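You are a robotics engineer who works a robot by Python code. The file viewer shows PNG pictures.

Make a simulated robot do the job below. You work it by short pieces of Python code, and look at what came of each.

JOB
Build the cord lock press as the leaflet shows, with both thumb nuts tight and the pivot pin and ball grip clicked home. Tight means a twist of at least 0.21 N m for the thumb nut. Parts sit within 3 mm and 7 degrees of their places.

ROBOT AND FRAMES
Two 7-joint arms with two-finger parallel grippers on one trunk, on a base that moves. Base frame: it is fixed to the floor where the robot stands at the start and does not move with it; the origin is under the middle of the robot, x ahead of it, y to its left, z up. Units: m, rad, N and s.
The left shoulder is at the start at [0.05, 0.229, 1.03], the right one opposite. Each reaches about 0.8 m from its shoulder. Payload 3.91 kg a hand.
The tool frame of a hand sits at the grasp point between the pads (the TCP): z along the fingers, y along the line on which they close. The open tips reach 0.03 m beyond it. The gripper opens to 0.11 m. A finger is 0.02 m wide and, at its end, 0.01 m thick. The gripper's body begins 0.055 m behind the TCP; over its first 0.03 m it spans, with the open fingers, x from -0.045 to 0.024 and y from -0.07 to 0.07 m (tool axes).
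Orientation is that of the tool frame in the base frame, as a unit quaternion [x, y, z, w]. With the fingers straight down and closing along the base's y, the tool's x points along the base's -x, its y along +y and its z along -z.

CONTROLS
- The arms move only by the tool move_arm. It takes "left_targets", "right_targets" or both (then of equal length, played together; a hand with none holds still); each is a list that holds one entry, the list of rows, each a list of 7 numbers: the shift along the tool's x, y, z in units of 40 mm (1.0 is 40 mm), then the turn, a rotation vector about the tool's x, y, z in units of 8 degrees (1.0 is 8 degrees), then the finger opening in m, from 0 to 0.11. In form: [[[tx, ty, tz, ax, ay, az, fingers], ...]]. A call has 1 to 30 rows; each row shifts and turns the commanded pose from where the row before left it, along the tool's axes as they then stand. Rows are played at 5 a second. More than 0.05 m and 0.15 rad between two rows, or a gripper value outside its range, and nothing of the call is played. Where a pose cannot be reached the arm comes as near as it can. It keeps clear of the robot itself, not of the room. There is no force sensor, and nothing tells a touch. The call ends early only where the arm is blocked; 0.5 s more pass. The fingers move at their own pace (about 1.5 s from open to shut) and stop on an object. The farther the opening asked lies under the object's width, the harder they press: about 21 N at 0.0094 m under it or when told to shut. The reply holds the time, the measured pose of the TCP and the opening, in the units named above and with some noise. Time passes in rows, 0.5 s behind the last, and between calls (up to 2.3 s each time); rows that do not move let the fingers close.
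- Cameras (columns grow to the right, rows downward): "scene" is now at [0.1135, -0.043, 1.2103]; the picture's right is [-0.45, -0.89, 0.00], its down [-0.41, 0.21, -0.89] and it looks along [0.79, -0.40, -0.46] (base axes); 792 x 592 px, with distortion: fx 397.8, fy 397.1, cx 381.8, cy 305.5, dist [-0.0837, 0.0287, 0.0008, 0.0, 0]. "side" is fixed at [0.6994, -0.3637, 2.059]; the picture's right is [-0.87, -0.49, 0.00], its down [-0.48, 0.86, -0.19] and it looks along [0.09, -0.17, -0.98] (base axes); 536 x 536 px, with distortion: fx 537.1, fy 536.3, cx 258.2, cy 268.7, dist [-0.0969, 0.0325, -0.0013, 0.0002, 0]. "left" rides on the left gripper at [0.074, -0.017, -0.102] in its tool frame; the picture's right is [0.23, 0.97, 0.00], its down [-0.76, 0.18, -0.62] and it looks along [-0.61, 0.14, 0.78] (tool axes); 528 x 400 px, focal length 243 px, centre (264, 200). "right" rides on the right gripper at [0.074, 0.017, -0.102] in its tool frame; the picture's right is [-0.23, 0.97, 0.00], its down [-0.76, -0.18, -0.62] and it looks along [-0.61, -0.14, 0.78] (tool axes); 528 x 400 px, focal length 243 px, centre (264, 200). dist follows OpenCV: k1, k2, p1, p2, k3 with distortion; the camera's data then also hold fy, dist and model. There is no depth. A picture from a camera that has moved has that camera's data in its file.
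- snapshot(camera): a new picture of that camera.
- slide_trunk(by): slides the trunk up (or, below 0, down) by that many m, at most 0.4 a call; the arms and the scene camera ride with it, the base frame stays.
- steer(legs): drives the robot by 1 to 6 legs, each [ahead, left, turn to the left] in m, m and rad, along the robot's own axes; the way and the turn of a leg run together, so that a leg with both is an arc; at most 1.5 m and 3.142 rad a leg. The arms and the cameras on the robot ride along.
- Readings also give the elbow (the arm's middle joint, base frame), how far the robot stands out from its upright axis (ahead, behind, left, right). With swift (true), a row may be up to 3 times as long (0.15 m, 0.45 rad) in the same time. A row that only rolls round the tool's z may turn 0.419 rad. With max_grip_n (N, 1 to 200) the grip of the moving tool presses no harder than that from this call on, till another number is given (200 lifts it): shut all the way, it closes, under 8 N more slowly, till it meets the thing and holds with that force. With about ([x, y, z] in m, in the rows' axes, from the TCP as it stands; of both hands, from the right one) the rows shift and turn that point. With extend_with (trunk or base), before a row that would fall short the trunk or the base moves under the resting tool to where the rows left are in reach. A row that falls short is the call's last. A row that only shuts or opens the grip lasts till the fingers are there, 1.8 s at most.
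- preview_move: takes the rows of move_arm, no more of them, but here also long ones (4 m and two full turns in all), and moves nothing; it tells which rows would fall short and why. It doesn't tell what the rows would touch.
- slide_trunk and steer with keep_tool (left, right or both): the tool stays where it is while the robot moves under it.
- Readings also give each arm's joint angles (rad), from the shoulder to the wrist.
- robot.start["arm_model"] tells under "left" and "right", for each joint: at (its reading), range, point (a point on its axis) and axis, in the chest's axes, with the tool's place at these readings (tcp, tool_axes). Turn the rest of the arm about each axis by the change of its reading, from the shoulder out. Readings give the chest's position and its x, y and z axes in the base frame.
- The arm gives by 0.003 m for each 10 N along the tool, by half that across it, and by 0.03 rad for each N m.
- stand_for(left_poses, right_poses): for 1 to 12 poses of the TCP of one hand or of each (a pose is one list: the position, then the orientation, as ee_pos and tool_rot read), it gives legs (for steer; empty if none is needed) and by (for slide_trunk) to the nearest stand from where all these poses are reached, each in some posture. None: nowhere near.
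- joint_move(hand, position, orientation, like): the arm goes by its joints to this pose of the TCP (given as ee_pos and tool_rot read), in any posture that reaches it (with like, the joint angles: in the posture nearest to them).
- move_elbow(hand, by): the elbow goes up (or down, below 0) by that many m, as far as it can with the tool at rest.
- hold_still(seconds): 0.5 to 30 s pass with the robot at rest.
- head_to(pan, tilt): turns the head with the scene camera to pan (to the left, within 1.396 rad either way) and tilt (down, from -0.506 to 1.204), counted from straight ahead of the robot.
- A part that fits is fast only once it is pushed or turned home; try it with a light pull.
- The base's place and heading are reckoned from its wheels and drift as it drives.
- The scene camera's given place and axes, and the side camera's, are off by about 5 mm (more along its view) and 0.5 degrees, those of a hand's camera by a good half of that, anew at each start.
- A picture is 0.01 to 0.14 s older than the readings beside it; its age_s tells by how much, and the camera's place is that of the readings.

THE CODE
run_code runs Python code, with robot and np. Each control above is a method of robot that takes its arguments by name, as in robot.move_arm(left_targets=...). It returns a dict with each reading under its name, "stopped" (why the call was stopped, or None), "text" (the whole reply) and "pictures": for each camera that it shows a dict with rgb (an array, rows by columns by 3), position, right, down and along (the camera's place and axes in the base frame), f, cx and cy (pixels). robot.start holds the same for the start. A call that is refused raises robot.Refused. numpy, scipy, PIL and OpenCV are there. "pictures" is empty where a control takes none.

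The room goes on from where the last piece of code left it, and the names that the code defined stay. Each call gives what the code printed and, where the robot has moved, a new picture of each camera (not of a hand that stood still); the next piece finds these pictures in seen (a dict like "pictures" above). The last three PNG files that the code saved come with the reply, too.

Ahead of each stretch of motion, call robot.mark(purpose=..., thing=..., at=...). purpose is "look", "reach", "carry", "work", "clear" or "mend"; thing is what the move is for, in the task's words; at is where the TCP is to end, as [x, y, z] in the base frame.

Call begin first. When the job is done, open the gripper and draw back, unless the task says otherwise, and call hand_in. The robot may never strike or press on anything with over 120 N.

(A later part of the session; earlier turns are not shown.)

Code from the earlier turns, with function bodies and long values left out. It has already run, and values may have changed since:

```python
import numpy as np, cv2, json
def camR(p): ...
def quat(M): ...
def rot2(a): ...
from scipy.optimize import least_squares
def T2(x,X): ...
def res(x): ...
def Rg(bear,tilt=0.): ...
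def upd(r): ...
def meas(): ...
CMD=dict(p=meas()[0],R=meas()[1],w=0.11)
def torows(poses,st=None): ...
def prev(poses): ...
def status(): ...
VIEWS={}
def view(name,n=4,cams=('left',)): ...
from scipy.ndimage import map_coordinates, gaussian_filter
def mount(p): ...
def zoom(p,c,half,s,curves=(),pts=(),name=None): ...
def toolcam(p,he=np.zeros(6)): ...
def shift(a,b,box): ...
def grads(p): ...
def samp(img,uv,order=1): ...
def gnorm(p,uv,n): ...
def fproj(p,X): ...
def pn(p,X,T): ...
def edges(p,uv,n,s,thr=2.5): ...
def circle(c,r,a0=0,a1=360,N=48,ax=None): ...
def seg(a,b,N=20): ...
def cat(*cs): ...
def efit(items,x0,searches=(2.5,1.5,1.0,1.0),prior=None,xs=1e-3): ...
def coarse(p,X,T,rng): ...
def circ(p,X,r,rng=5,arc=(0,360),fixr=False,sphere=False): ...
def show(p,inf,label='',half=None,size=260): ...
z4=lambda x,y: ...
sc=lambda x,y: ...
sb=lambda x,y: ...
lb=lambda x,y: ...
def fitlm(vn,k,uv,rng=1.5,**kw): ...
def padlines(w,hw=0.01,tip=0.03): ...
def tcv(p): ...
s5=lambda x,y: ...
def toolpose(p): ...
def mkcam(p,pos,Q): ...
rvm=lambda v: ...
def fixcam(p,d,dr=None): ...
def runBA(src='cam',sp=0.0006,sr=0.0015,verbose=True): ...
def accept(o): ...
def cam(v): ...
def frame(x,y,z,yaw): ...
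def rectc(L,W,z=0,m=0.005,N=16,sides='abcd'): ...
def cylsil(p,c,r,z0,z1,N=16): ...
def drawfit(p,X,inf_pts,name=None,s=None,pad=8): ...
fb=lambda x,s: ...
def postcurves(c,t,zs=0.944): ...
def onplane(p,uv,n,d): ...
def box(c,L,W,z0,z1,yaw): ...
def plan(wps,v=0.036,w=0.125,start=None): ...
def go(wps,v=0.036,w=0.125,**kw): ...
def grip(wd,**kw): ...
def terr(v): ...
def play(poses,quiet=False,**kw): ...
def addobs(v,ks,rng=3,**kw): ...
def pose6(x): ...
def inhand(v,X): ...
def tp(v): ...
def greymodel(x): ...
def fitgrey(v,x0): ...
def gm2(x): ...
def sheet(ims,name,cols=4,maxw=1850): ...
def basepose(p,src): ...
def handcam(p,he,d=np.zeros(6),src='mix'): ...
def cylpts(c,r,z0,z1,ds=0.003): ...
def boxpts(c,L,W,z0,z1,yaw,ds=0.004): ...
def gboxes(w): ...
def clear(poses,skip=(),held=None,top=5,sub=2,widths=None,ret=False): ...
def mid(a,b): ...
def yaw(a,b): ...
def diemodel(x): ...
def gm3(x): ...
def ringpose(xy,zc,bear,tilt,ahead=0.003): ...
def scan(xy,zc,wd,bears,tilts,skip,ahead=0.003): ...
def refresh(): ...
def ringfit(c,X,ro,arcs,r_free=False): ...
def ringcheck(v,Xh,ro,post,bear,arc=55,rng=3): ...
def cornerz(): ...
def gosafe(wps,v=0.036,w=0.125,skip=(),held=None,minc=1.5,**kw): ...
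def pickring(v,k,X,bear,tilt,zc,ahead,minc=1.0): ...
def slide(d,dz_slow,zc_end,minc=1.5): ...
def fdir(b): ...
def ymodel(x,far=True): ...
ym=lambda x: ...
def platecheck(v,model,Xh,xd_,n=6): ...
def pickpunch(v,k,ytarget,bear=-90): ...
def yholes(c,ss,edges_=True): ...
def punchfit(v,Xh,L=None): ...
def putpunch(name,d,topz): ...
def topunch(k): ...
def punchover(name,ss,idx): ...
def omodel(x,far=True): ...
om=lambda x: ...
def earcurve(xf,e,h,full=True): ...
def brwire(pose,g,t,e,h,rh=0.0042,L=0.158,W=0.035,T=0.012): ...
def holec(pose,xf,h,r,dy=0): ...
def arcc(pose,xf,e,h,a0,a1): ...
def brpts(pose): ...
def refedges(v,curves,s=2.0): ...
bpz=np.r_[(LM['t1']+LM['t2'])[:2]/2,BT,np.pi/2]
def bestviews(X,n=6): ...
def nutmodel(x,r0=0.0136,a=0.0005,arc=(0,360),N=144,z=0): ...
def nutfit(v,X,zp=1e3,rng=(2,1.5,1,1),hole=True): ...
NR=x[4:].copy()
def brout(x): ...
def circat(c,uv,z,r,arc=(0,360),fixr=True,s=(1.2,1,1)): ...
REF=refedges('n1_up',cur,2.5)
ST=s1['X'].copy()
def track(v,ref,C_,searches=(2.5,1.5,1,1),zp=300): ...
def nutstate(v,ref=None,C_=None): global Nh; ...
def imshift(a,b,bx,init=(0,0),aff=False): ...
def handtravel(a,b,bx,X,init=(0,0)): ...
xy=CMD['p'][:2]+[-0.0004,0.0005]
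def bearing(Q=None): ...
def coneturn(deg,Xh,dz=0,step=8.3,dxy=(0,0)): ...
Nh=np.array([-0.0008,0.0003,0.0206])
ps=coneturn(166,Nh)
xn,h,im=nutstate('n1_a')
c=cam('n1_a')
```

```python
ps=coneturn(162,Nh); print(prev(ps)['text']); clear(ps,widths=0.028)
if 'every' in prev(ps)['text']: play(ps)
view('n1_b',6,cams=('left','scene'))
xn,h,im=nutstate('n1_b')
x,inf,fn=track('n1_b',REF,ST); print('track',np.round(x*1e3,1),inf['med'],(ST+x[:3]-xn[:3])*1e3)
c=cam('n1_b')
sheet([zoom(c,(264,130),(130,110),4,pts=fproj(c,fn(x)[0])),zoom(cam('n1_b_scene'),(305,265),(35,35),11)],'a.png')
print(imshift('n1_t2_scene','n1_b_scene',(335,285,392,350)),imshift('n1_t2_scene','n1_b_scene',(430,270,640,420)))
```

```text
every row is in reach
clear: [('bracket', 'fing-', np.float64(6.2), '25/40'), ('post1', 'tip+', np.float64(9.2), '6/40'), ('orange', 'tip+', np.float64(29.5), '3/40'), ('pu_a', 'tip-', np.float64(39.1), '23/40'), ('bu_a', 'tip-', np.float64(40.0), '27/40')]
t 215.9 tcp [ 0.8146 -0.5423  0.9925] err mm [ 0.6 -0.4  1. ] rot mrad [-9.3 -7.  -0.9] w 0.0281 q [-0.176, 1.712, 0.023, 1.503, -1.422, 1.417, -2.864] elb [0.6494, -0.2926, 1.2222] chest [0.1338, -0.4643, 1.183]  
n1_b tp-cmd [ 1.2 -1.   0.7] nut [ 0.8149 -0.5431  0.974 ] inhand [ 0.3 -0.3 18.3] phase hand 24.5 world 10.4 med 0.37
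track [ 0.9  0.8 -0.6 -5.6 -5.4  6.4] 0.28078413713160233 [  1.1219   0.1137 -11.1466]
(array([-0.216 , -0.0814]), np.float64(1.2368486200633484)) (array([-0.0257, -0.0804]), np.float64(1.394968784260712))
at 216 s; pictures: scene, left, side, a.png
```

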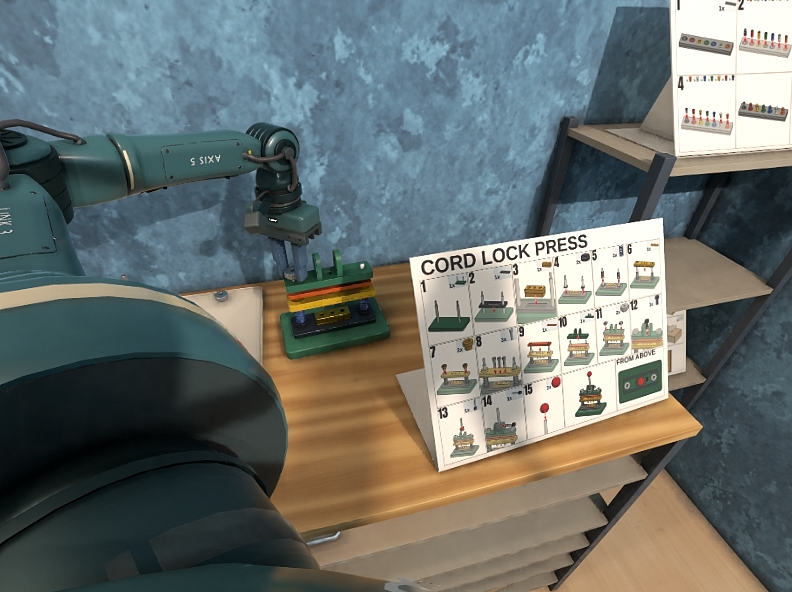

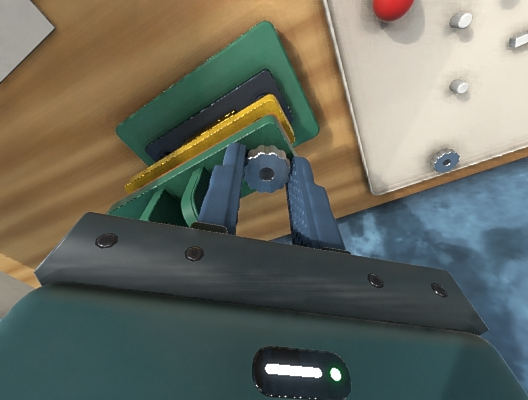

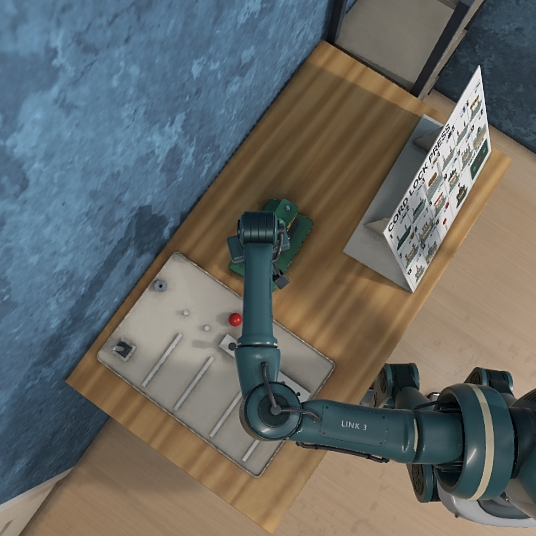

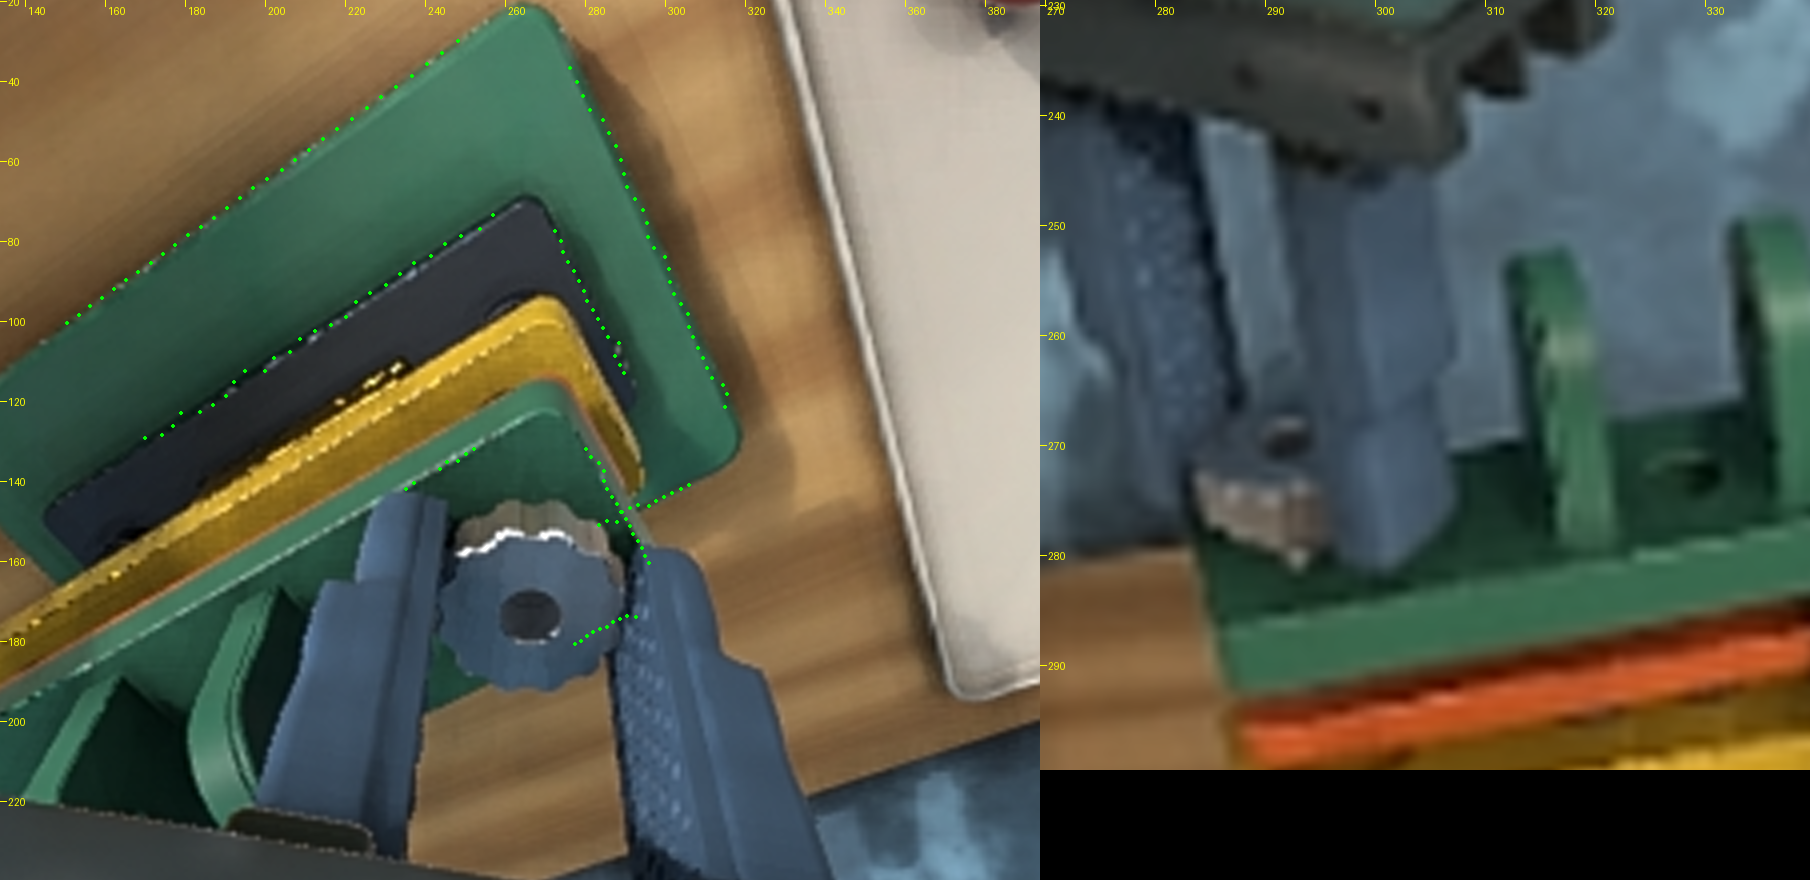

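```python
def nut6(v,X,ph):
    c=cam(v); b=np.degrees(np.arctan2(*tp(v)[1][[1,0],0]))
    def fn(x,full=False):
        Q=rvm([x[4],x[5],0]); y=np.r_[0,0,0,x[3]]
        cs_=[nutmodel(y,NR[0],NR[1],(b-65,b+65),60),nutmodel(y,NR[0],NR[1],(b+115,b+245),60),circle([0,0,0],0.0044,N=36),nutmodel(y,NR[0],NR[1],(b-50,b+50),50,-0.0111)]
        if full: return [q[0]@Q.T+x[:3] for q in cs_]
        A,B=cat(*cs_); return A@Q.T+x[:3],B@Q.T
    x,inf=efit([(c,fn)],np.r_[X,ph,0,0],(1.5,1,1,1),xs=np.array([1e-3]*3+[.05]*3))
    inf['curves']=[fproj(c,q) for q in fn(x,True)]
    return x,inf
ims=[]
for v in('n1_lo','n1_t2','n1_a','n1_b'):
    t,Qt=tp(v); xn,i2=nutfit(v,t+Qt@Nh,zp=3e2); x,inf=nut6(v,xn[:3],xn[3])
    print(v,np.round(x[:3],4),'inhand',np.round(inhand(v,x[:3])*1e3,1),'tilt deg',np.round(np.degrees(x[4:]),1),'tool',np.round(np.degrees(Qt.T@np.r_[x[4:],0]),1),round(inf['med'],2))
    ims.append(zoom(cam(v),(266,167),30,15,inf['curves']))
sheet(ims,'a.png',cols=2)
sheet([zoom(cam(v+'_scene'),(293,272),15,30) for v in('n1_t2','n1_a','n1_b','n1_hov')],'b.png',cols=2)
```

```text
n1_lo [ 0.8151 -0.5449  0.9792] inhand [-0.4  0.3 19.8] tilt deg [-0.7  1.7] tool [ 1.8 -0.2 -0. ] 0.22
n1_t2 [ 0.8162 -0.5442  0.9727] inhand [-0.8  0.4 20.3] tilt deg [-0.2  1.8] tool [ 1.8  0.2 -0. ] 0.19
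n1_a [ 0.8145 -0.5425  0.971 ] inhand [-1.5  0.5 21.7] tilt deg [0.5 1.6] tool [-1.2 -1.2  0. ] 0.19
n1_b [ 0.8163 -0.5438  0.9714] inhand [-1.1  0.1 20.9] tilt deg [-0.5 -4.9] tool [-3.  -3.8  0. ] 0.27
at 216 s; pictures: a.png, b.png
```

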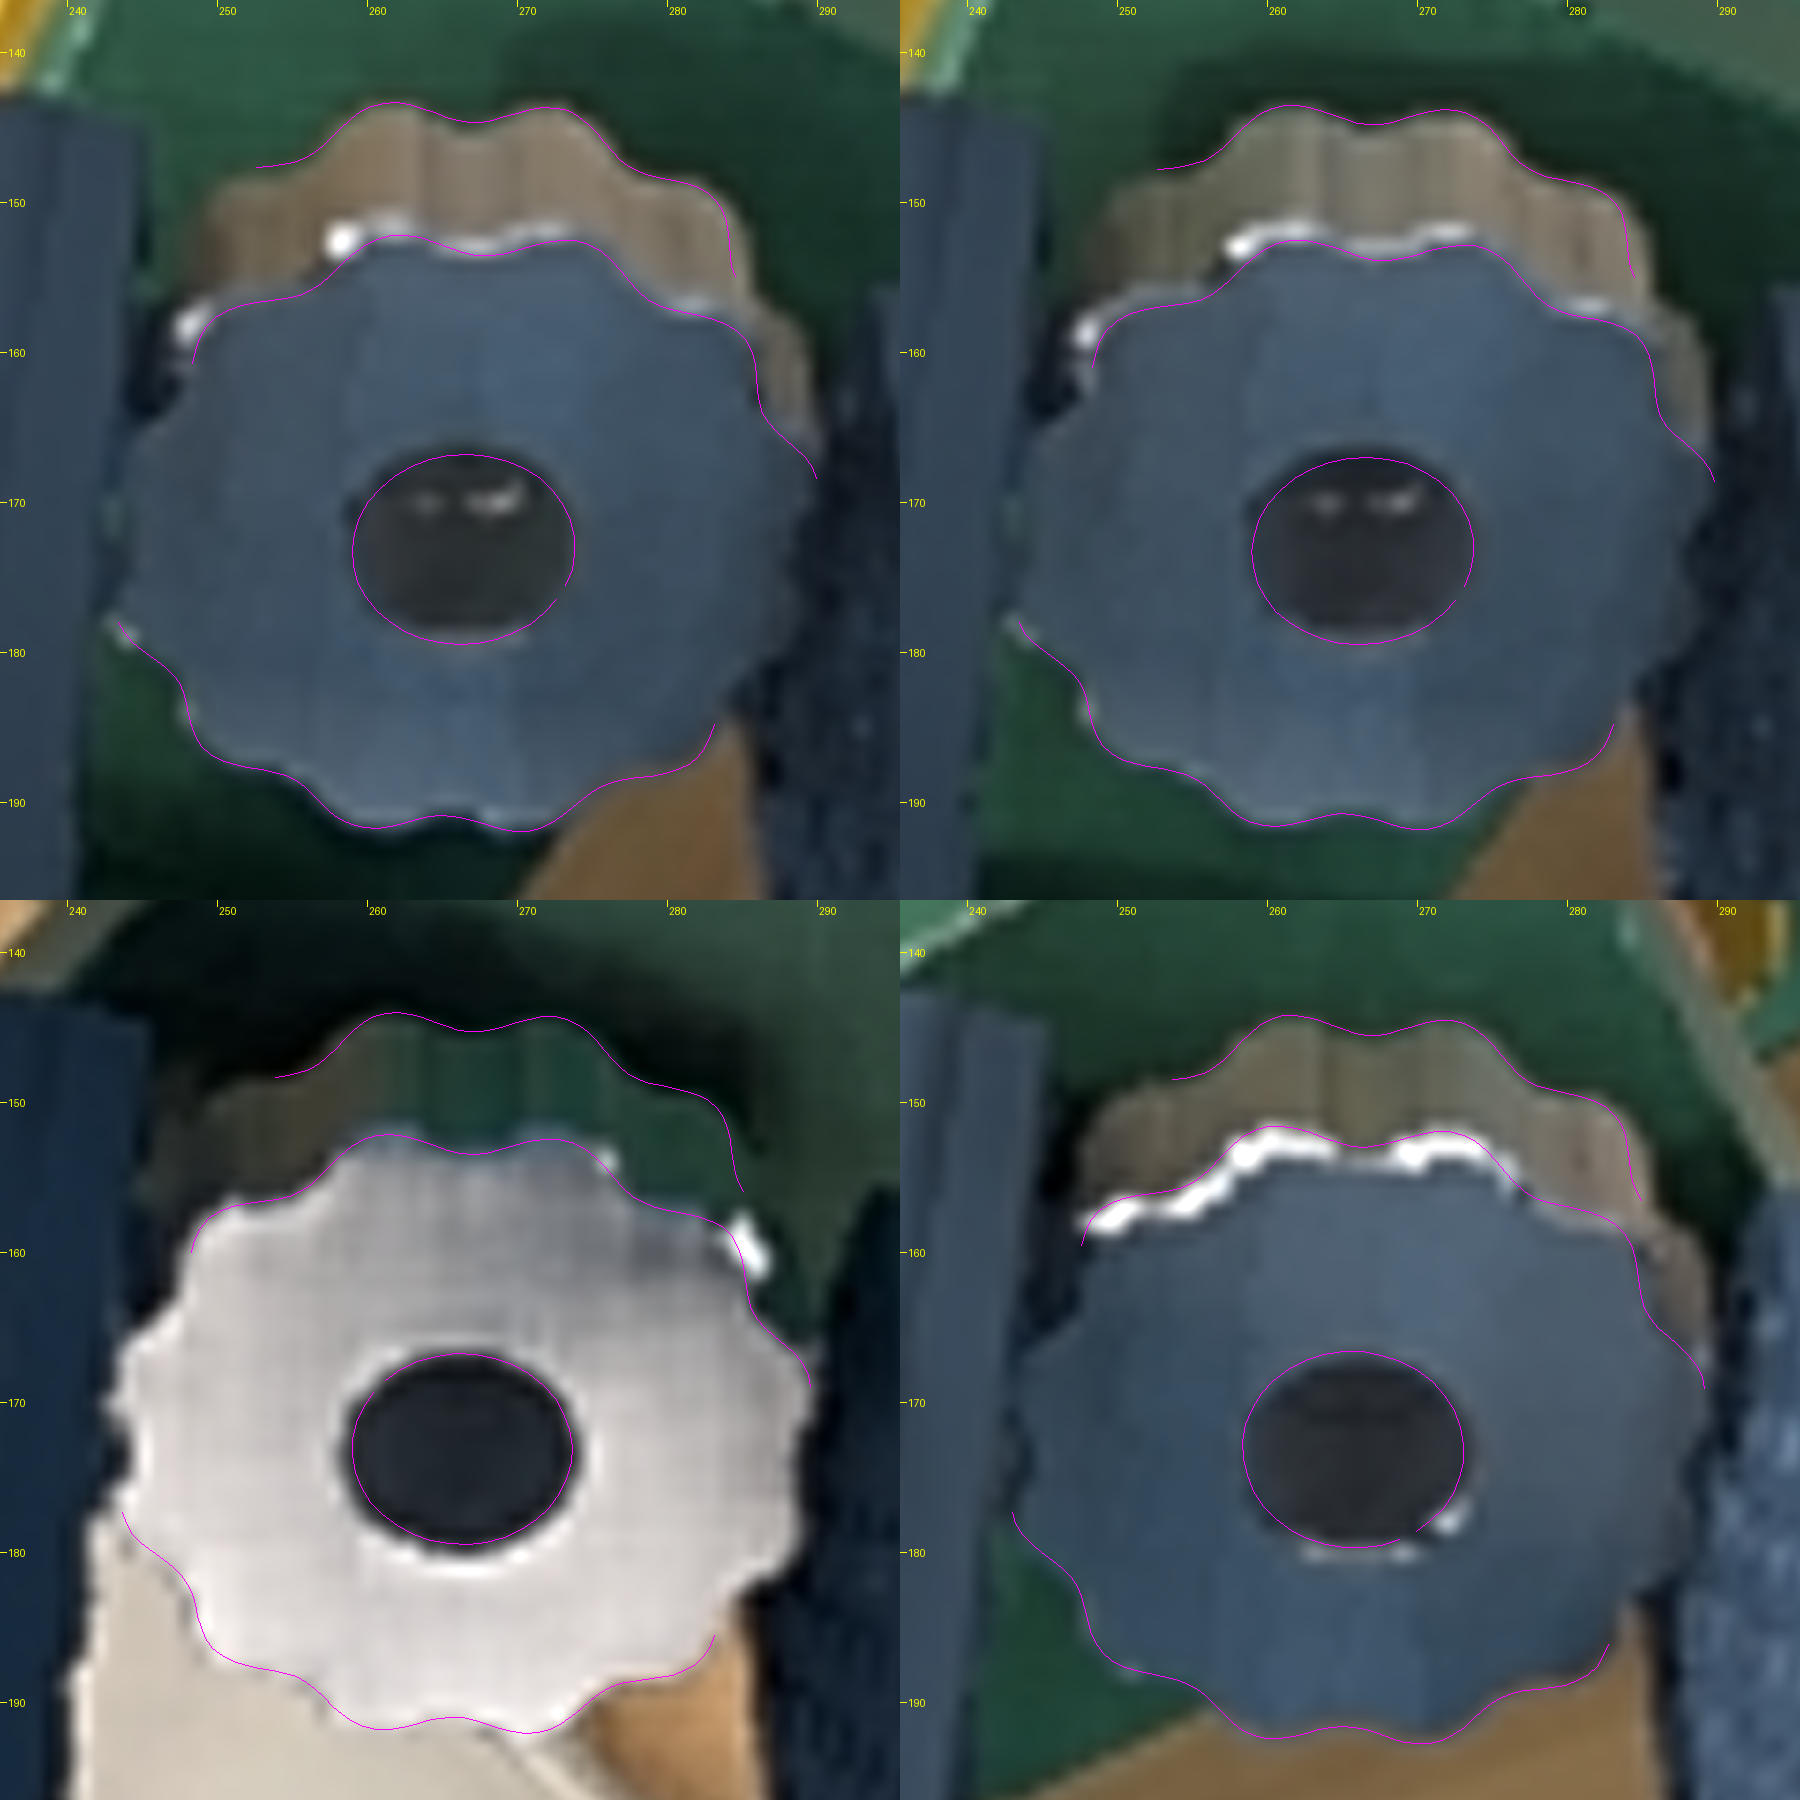

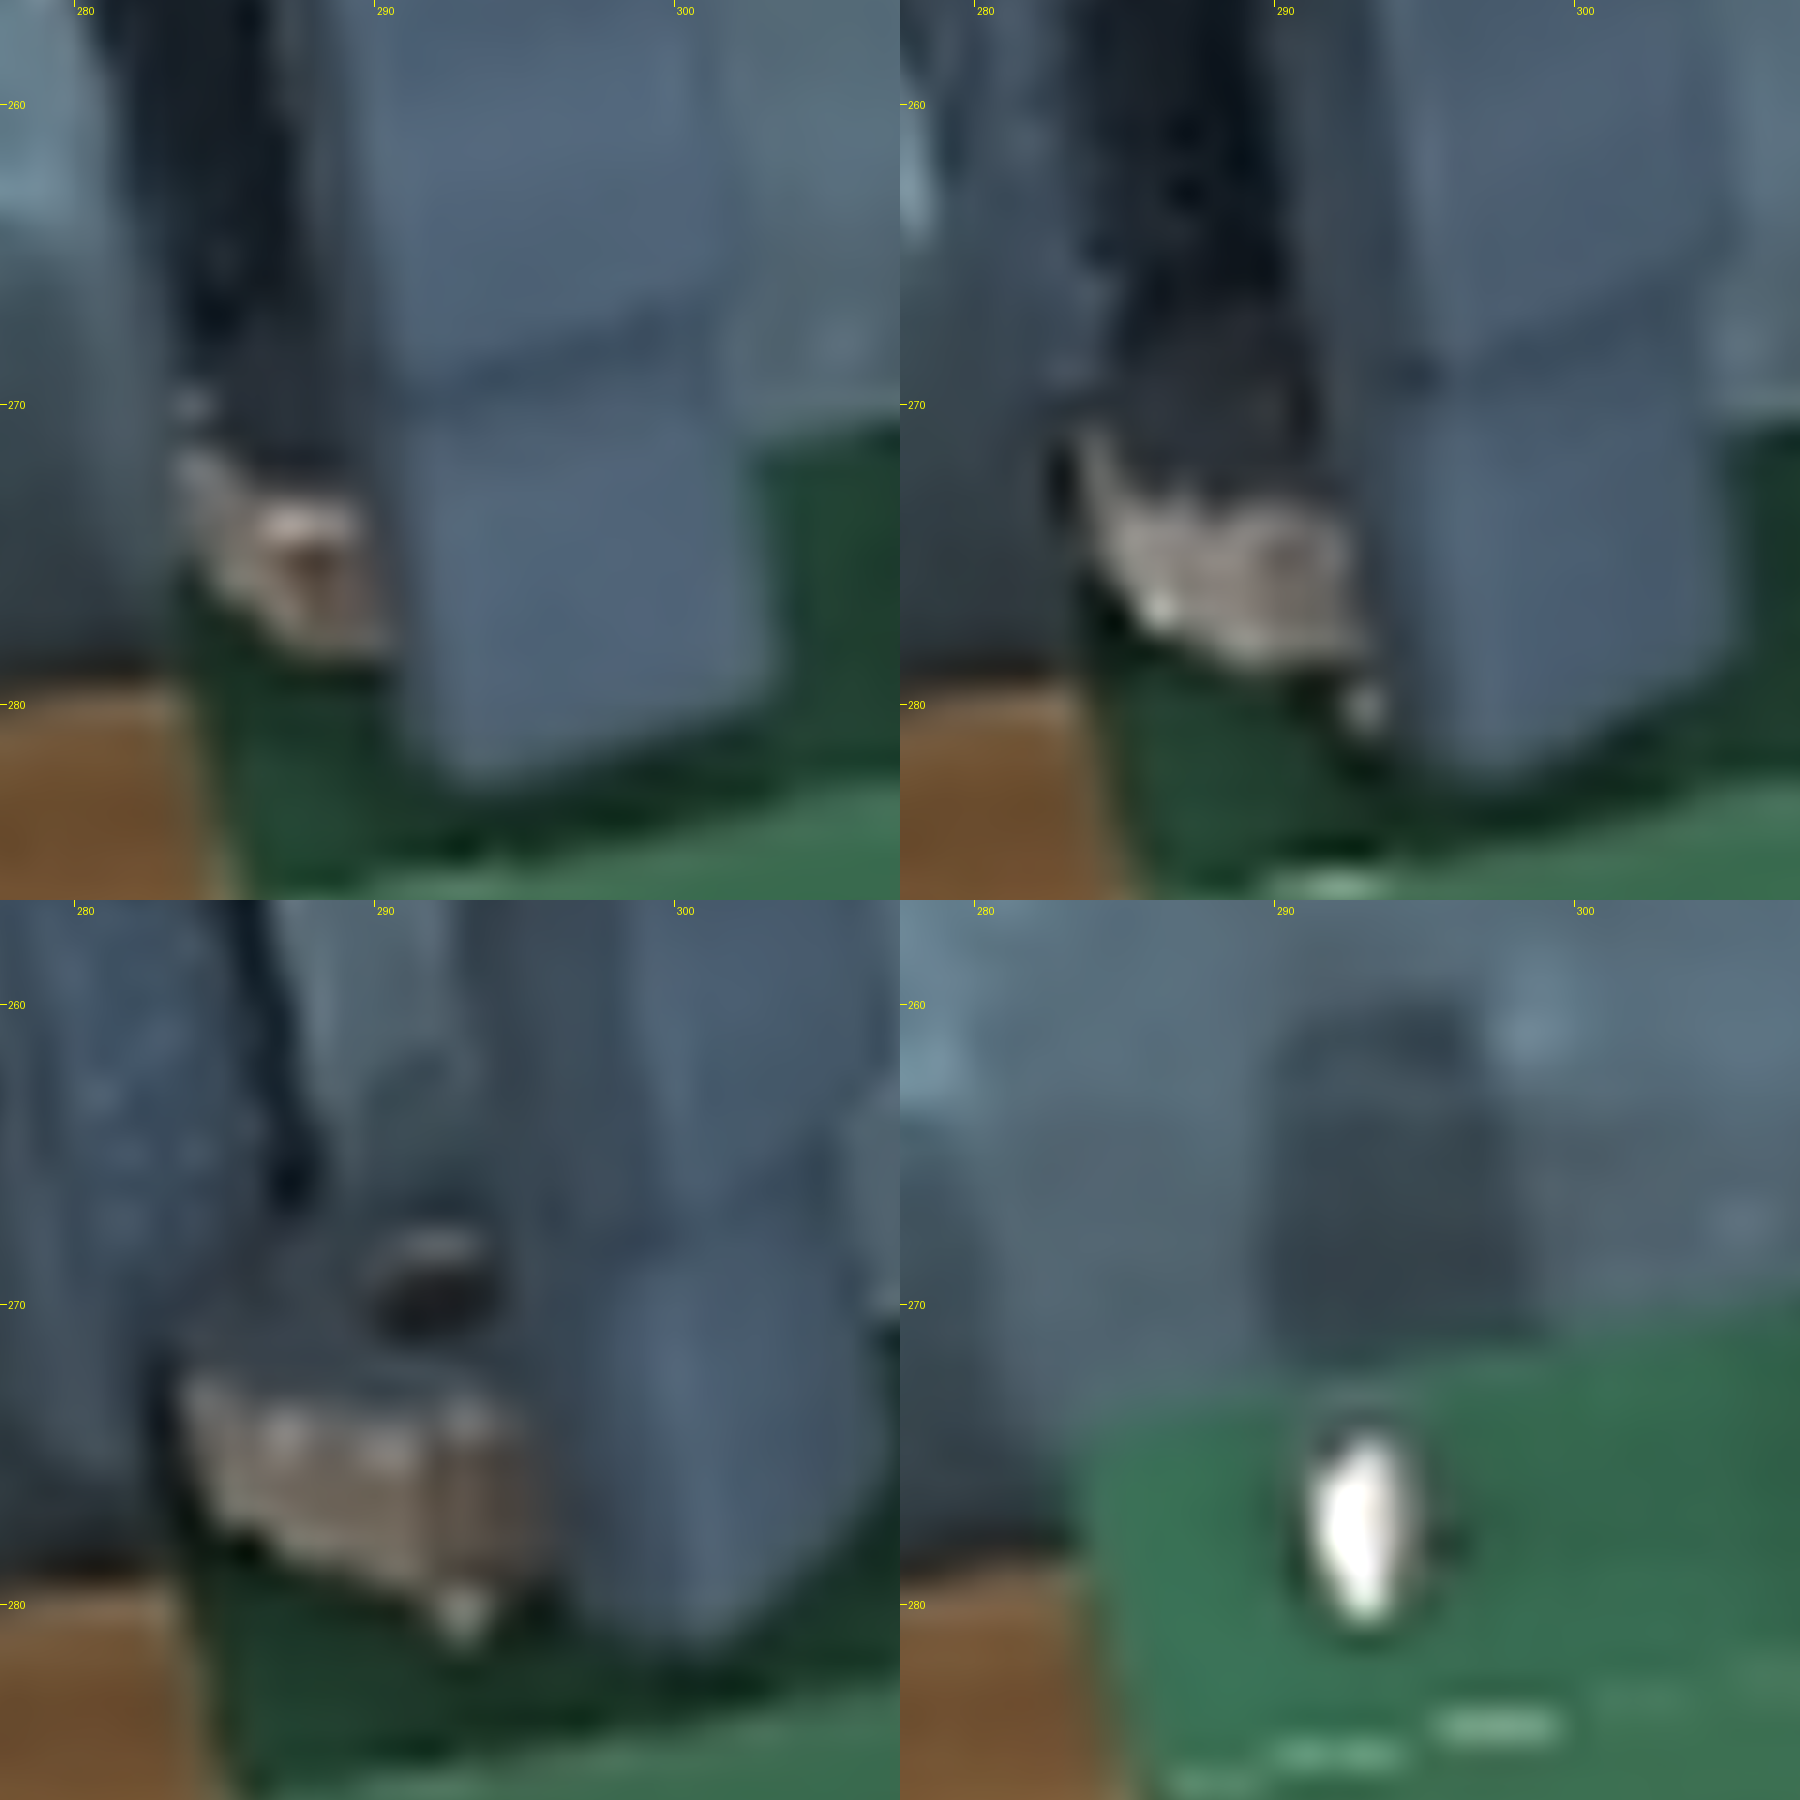

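```python
go([(CMD['p']+[0,0,0.004],None,None,0.004)])
view('n1_p',6,cams=('left','scene'))
handtravel('n1_b','n1_p',(250,205,315,240),np.array([0.815,-0.544,1.065]),(0,0))
print('nut scene',imshift('n1_b_scene','n1_p_scene',(283,266,296,279)),'base',imshift('n1_b_scene','n1_p_scene',(280,305,330,355)))
print('nut in hand',imshift('n1_b','n1_p',(252,155,282,188)),'bg',imshift('n1_b','n1_p',(240,90,300,135)))
sheet([zoom(cam(v+'_scene'),(293,272),15,30) for v in('n1_b','n1_p')],'b.png',cols=2)
```

```text
t 216.5 tcp [ 0.8147 -0.5423  0.9925] err mm [ 0.7 -0.4 -3. ] rot mrad [-8.6 -5.2 -0.9] w 0.0281 q [-0.166, 1.71, 0.016, 1.504, -1.424, 1.422, -2.864] elb [0.647, -0.2941, 1.2223] chest [0.1343, -0.4646, 1.1829]  
n1_b n1_p shift [-0.0386 -0.2181] 0.881037101554611 static [-0.02   -0.0969] 0.6243286151281353 dy,dz mm (dx=0) [0.     0.2108] J [[-0.07, -0.63, -0.09], [-0.27, 0.09, -0.57]]
nut scene (array([ 0.0444, -0.2737]), np.float64(2.3928245571322933)) base (array([-0.0603, -0.1002]), np.float64(0.7028578758050728))
nut in hand (array([ 0.0034, -0.02  ]), np.float64(0.3471356129609333)) bg (array([-0.0279,  0.0544]), np.float64(0.6175464500299164))
at 217 s; pictures: scene, side, b.png
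```

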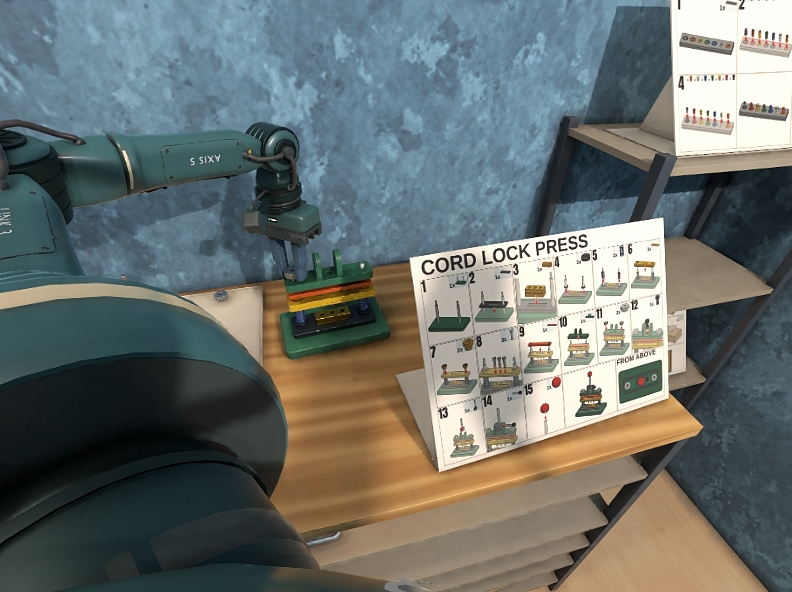

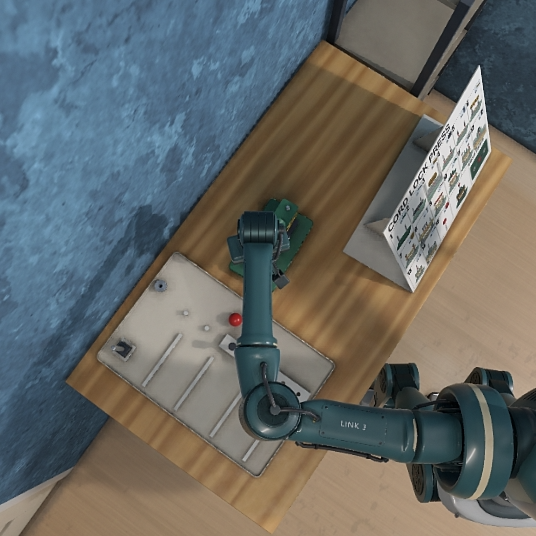

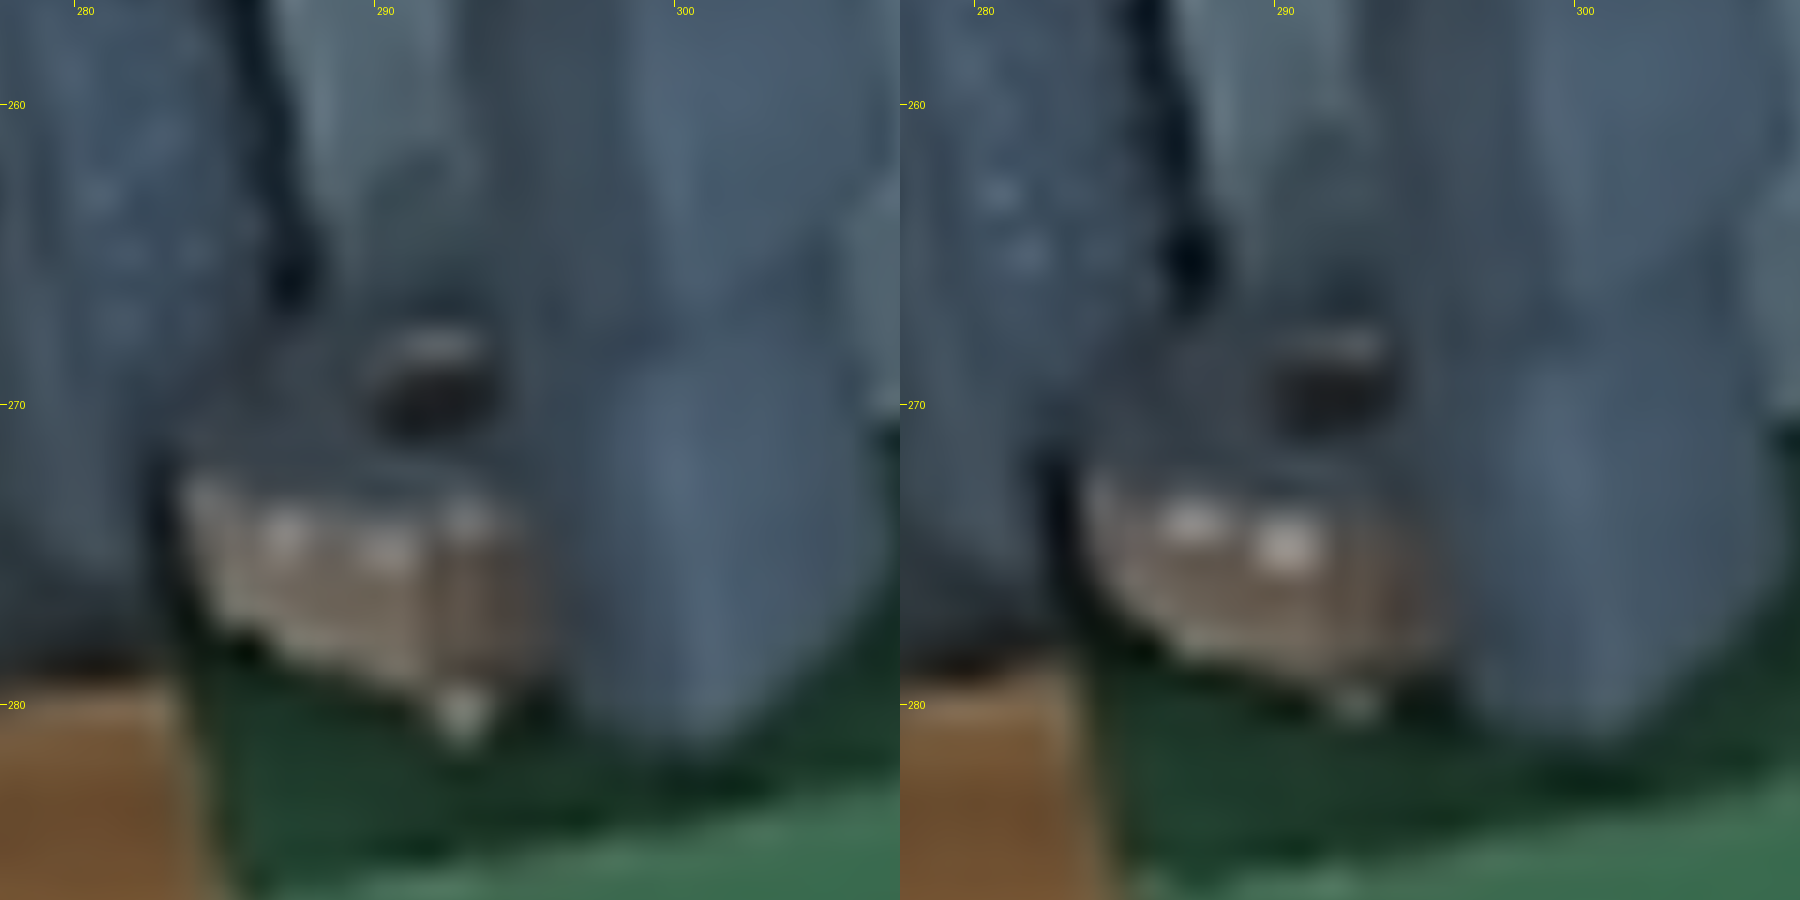

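```python
def rollposes(deg,w,st=None,step=23.9):
    st=st or CMD; n=int(np.ceil(abs(deg)/step)); return [(st['p'],st['R']@rvm([0,0,np.radians(deg)*i/n]),w) for i in range(1,n+1)]
def windback(P,deg,w=0.034):
    ps=[(CMD['p'],CMD['R'],w)]
    if P is not None:
        ps.append((np.array(P,float),CMD['R']@rvm([0,0,-np.radians(8)]),w)); deg-=8
    return ps+rollposes(-deg,w,dict(p=ps[-1][0],R=ps[-1][1]))
ps=windback([0.8146,-0.5427,0.9892],328); print(len(ps),prev(ps)['text']); clear(ps)
play(ps)
view('n1_c',6,cams=('left','scene'))
def nutfree(v,z):
    t,Qt=tp(v); c=cam(v); X=np.r_[t[:2],z]
    h=circ(c,X,0.0044,rng=4,fixr=True)
    x,inf=nutfit(v,h['X'],zp=3e4); hh=inhand(v,x[:3])
    print(v,'tp-cmd',np.round((t-CMD['p'])*1e3,1),'nut',np.round(x[:3],4),'from tcp mm',np.round((x[:3]-t)*1e3,1),'inhand',np.round(hh*1e3,1),'phase world',round(np.degrees(x[3])%30,1),round(inf['med'],2))
    return x,zoom(c,(264,165),(55,55),8,[inf['curve']])
x,im=nutfree('n1_c',0.972)
sheet([im,zoom(cam('n1_c_scene'),(305,265),(35,35),12)],'a.png')
```

```text
16 every row is in reach
clear: [('bracket', 'fing-', np.float64(3.5), '6/32'), ('post1', 'tip+', np.float64(12.5), '11/32'), ('orange', 'tip+', np.float64(27.2), '19/32'), ('pu_a', 'tip-', np.float64(36.2), '9/32'), ('bu_a', 'tip+', np.float64(37.8), '25/32')]
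t 220.4 tcp [ 0.8151 -0.5429  0.9882] err mm [ 0.5 -0.2 -1. ] rot mrad [ 1.6 -1.2  3.8] w 0.0341 q [-0.4, 2.196, -0.335, 1.499, -0.785, 0.962, 2.621] elb [0.6307, -0.3739, 1.3403] chest [0.1345, -0.4649, 1.1841]  
n1_c tp-cmd [ 0.4 -0.9 -0.6] nut [ 0.8164 -0.5457  0.972 ] from tcp mm [  1.4  -2.1 -16.6] inhand [-2.4  0.8 16.6] phase world 13.7 0.3
at 220 s; pictures: scene, left, side, a.png
```

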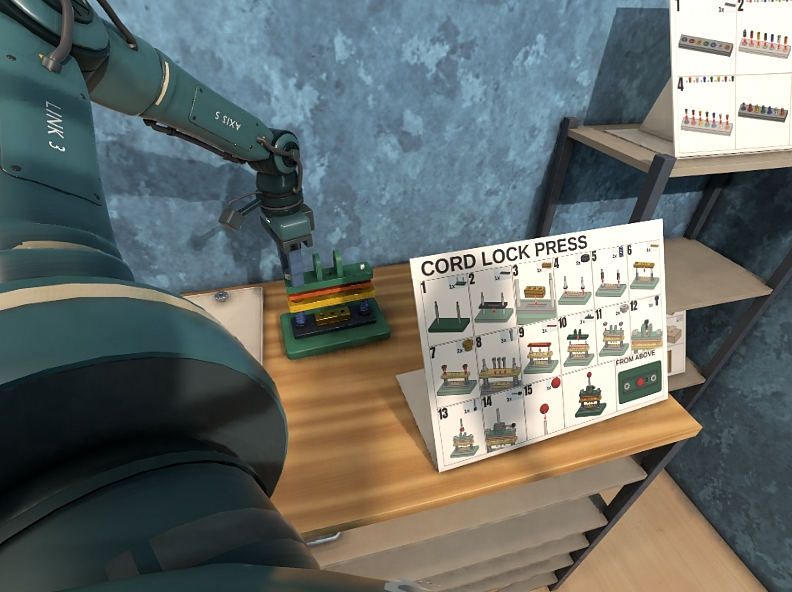

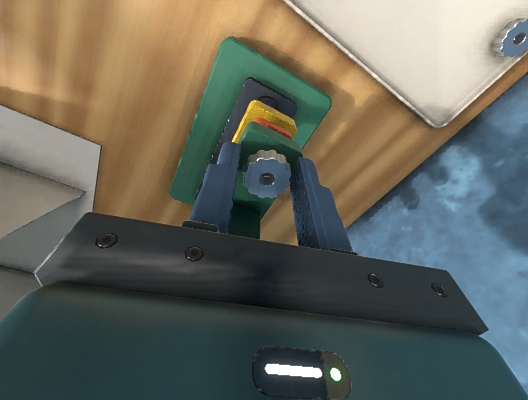

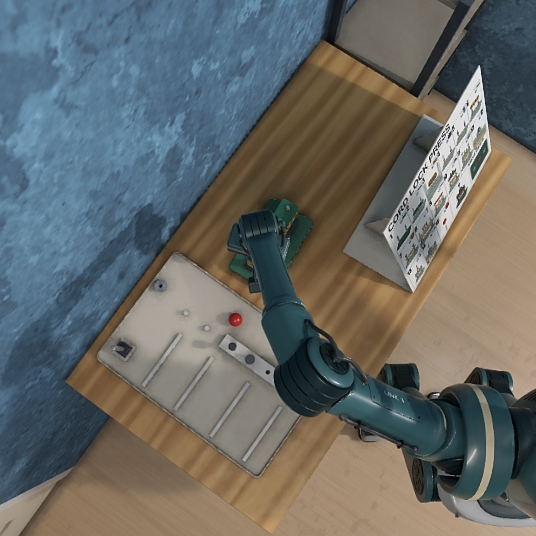

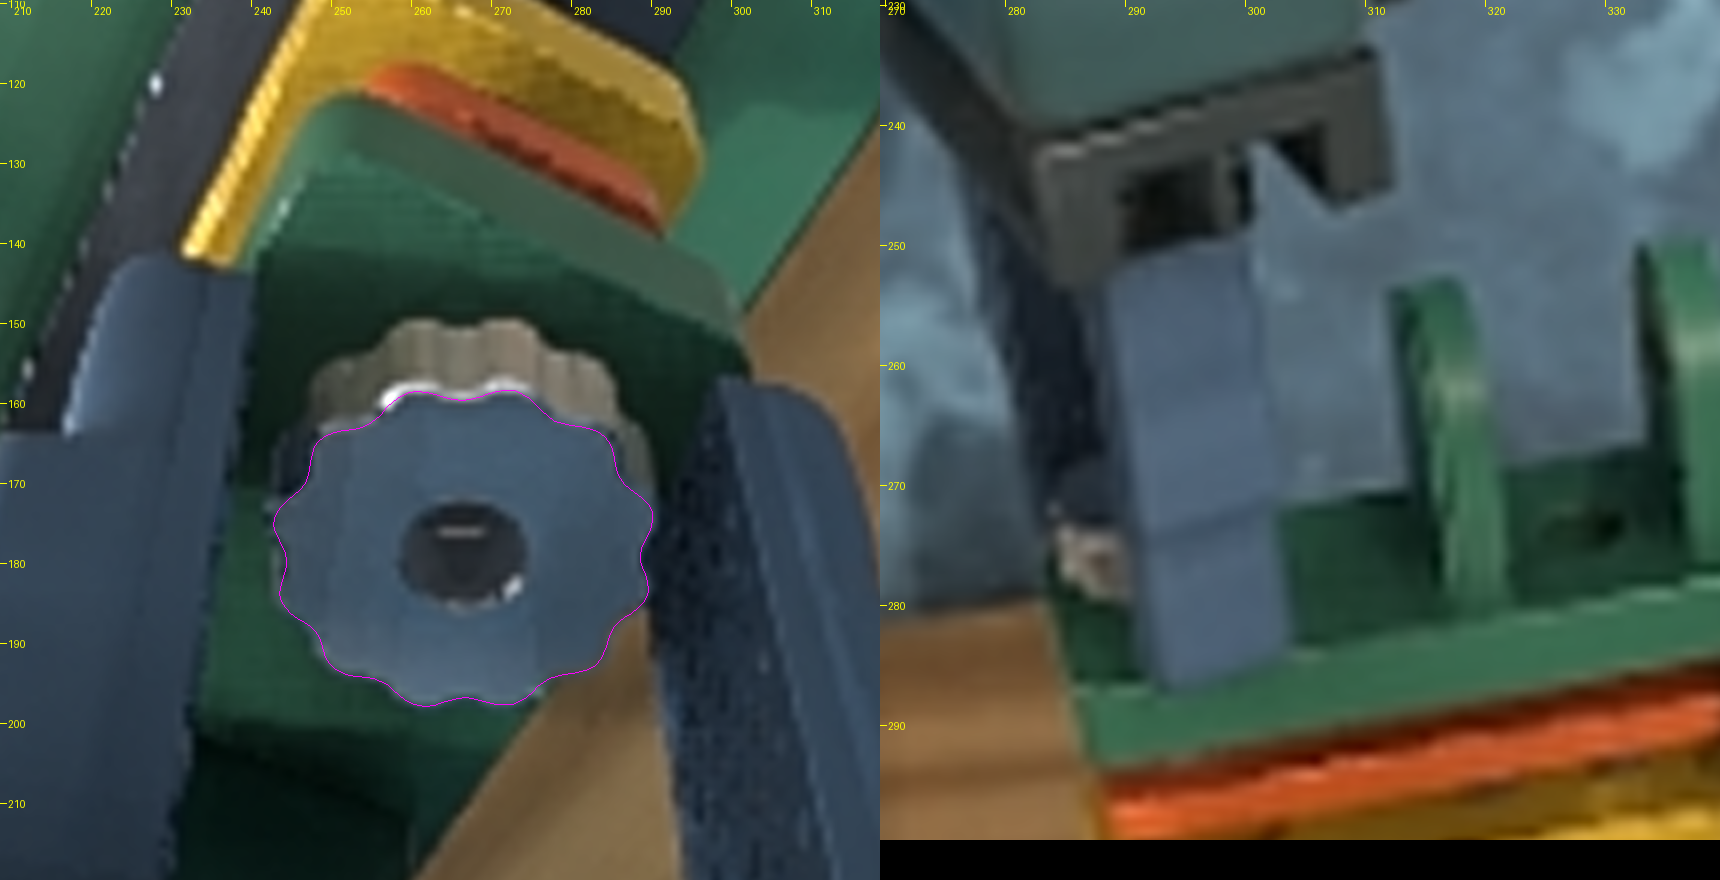

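```python
def dense(a,b,patches,x0=None):
    """pose of the static scene in view b relative to view a; patches: (mask polygon in a, height)"""
    ca,cb=cam(a),cam(b); A=cv2.GaussianBlur(ca['rgb'].astype(np.float32),(0,0),0.8); B=cv2.GaussianBlur(cb['rgb'].astype(np.float32),(0,0),0.8)
    Xs=[];Is=[]
    g=np.hypot(*np.gradient(A.mean(2)))
    for poly,z in patches:
        m=np.zeros(A.shape[:2],np.uint8); cv2.fillPoly(m,[np.array(poly,np.int32)],1); v_,u_=np.nonzero(m&(g>1.5))
        if len(u_)>700: i=np.random.RandomState(0).choice(len(u_),700,replace=False); u_,v_=u_[i],v_[i]
        d=np.c_[(u_-ca['cx'])/ca['f'],(v_-ca['cy'])/ca['f'],np.ones(len(u_))]@camR(ca).T
        Xs.append(ca['position']+d*((z-ca['position'][2])/d[:,2])[:,None]); Is.append(A[v_,u_])
    X=np.vstack(Xs);I=np.vstack(Is); C_=tp(a)[0]+tp(a)[1]@[0,0,0.02]
    def res(x):
        uv=fproj(cb,(X-C_)@rvm(x[3:6]).T+C_+x[:3]); S=np.stack([map_coordinates(B[...,k],[uv[:,1],uv[:,0]],order=1,mode='nearest') for k in range(3)],-1)
        return np.r_[(S*x[6]+x[7]-I).ravel(),x[3:6]*1500]
    o=least_squares(res,np.r_[np.zeros(6) if x0 is None else x0,1,0],loss='soft_l1',f_scale=4,x_scale=[1e-3]*6+[.1,10]); return o.x[:6],np.median(np.abs(o.fun))
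print(camR(cam('n1_c')),cam('n1_c')['along'])
pt=[([(238,143),(250,121),(262,121),(298,143),(296,146),(255,131),(243,143)],0.9545),([(226,136),(249,93),(262,93),(296,115),(294,121),(255,104),(234,138)],0.9137),
    ([(195,185),(244,70),(256,70),(296,95),(294,100),(252,80),(201,186)],0.8502),([(168,190),(218,35),(240,30),(335,92),(328,105),(236,44),(178,192)],0.8415),([(300,10),(420,130),(445,130),(520,60),(520,20),(440,110),(320,0)],0.828),([(20,0),(200,0),(150,130),(20,90)],0.82)]
for b in('n1_t','n1_c','n1_lo'):
    x,m=dense('n1_t2',b,pt); print(b,np.round(x*1e3,2),m,'true hand travel',np.round((tp(b)[0]-tp('n1_t2')[0]-x[:3])*1e3,2))
```

```text
[[ 0.885   0.3652  0.2887]
 [ 0.4655 -0.6957 -0.5471]
 [ 0.0011  0.6186 -0.7857]] [ 0.2887 -0.5471 -0.7857]
n1_t [ 0.14 -0.18  0.93 -0.19 -0.43 -0.09] 0.7194529195384547 true hand travel [ 0.05 -0.    0.05]
n1_c [-0.12 -0.78  1.19 -1.22  0.27  4.01] 2.023202905488901 true hand travel [-0.38  0.64 -5.69]
n1_lo [ 0.28 -1.23 -0.35  1.89  0.93  0.54] 1.7234463657412817 true hand travel [-1.21  0.13  6.35]
at 220 s; pictures: none, as the robot has not moved
```

```python
def rollposes(deg,w,st=None,step=23.99):
    st=st or CMD; n=int(np.ceil(abs(deg)/step)); return [(st['p'],st['R']@rvm([0,0,np.radians(deg)*i/n]),w) for i in range(1,n+1)]
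def stroke(deg,P=None,back=0):
    ps=[]
    if P is not None: ps.append((np.array(P,float),CMD['R']@rvm([0,0,-np.radians(back)]),CMD['w']))
    st=dict(p=ps[-1][0],R=ps[-1][1]) if ps else CMD
    ps.append((st['p'],st['R'],0.0)); return ps+rollposes(deg,0.0,st)
ps=stroke(335,[0.8150,-0.5432,0.9892],7); print(len(ps),prev(ps)['text'])
if 'every' in prev(ps)['text']: play(ps)
view('n1_d',6,cams=('left','scene'))
pt_b=[([(150,190),(262,113),(275,115),(290,140),(284,141),(268,128),(236,146)],0.9545),([(128,186),(266,92),(278,98),(294,135),(290,138),(272,108),(135,192)],0.9137),
    ([(143,148),(262,67),(272,72),(292,112),(288,114),(264,76),(148,154)],0.8502),([(114,128),(260,18),(274,22),(320,128),(314,138),(264,30),(120,134)],0.8415),([(318,0),(366,198),(420,192),(420,180),(378,184),(334,0)],0.828),([(70,60),(200,0),(220,20),(100,110)],0.82)]
x,m=dense('n1_b','n1_d',pt_b); print(np.round(x*1e3,2),m,'true hand travel',np.round((tp('n1_d')[0]-tp('n1_b')[0]-x[:3])*1e3,2))
print('nut scene',imshift('n1_b_scene','n1_d_scene',(283,266,296,279)),'base',imshift('n1_b_scene','n1_d_scene',(280,305,392,355)),'leaflet',imshift('n1_b_scene','n1_d_scene',(430,270,640,420)))
x,im=nutfree('n1_d',0.972)
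sheet([im,zoom(cam('n1_d_scene'),(293,272),15,30)],'a.png')
```

```text
16 every row is in reach
t 224.5 tcp [ 0.8151 -0.5433  0.9863] err mm [ 0.1 -0.1 -2.9] rot mrad [ 0.7  1.9 -2.7] w 0.0276 q [-0.225, 1.716, 0.059, 1.496, -1.415, 1.415, -2.869] elb [0.649, -0.2987, 1.2197] chest [0.133, -0.4647, 1.1811]  
[  0.2   -0.86   0.84  -0.46   1.42 -10.71] 2.2652206436276714 true hand travel [ 0.07  0.03 -5.44]
nut scene (array([ 0.0169, -0.5582]), np.float64(3.0508484855580917)) base (array([ 0.0263, -0.8287]), np.float64(1.1038435833655384)) leaflet (array([ 0.6443, -0.9291]), np.float64(1.3311084638744717))
n1_d tp-cmd [ 0.5 -0.6 -1.6] nut [ 0.8164 -0.5444  0.972 ] from tcp mm [  0.9  -0.6 -15.6] inhand [-1.1  0.2 15.6] phase world 6.9 0.35
at 224 s; pictures: scene, left, side, a.png
```

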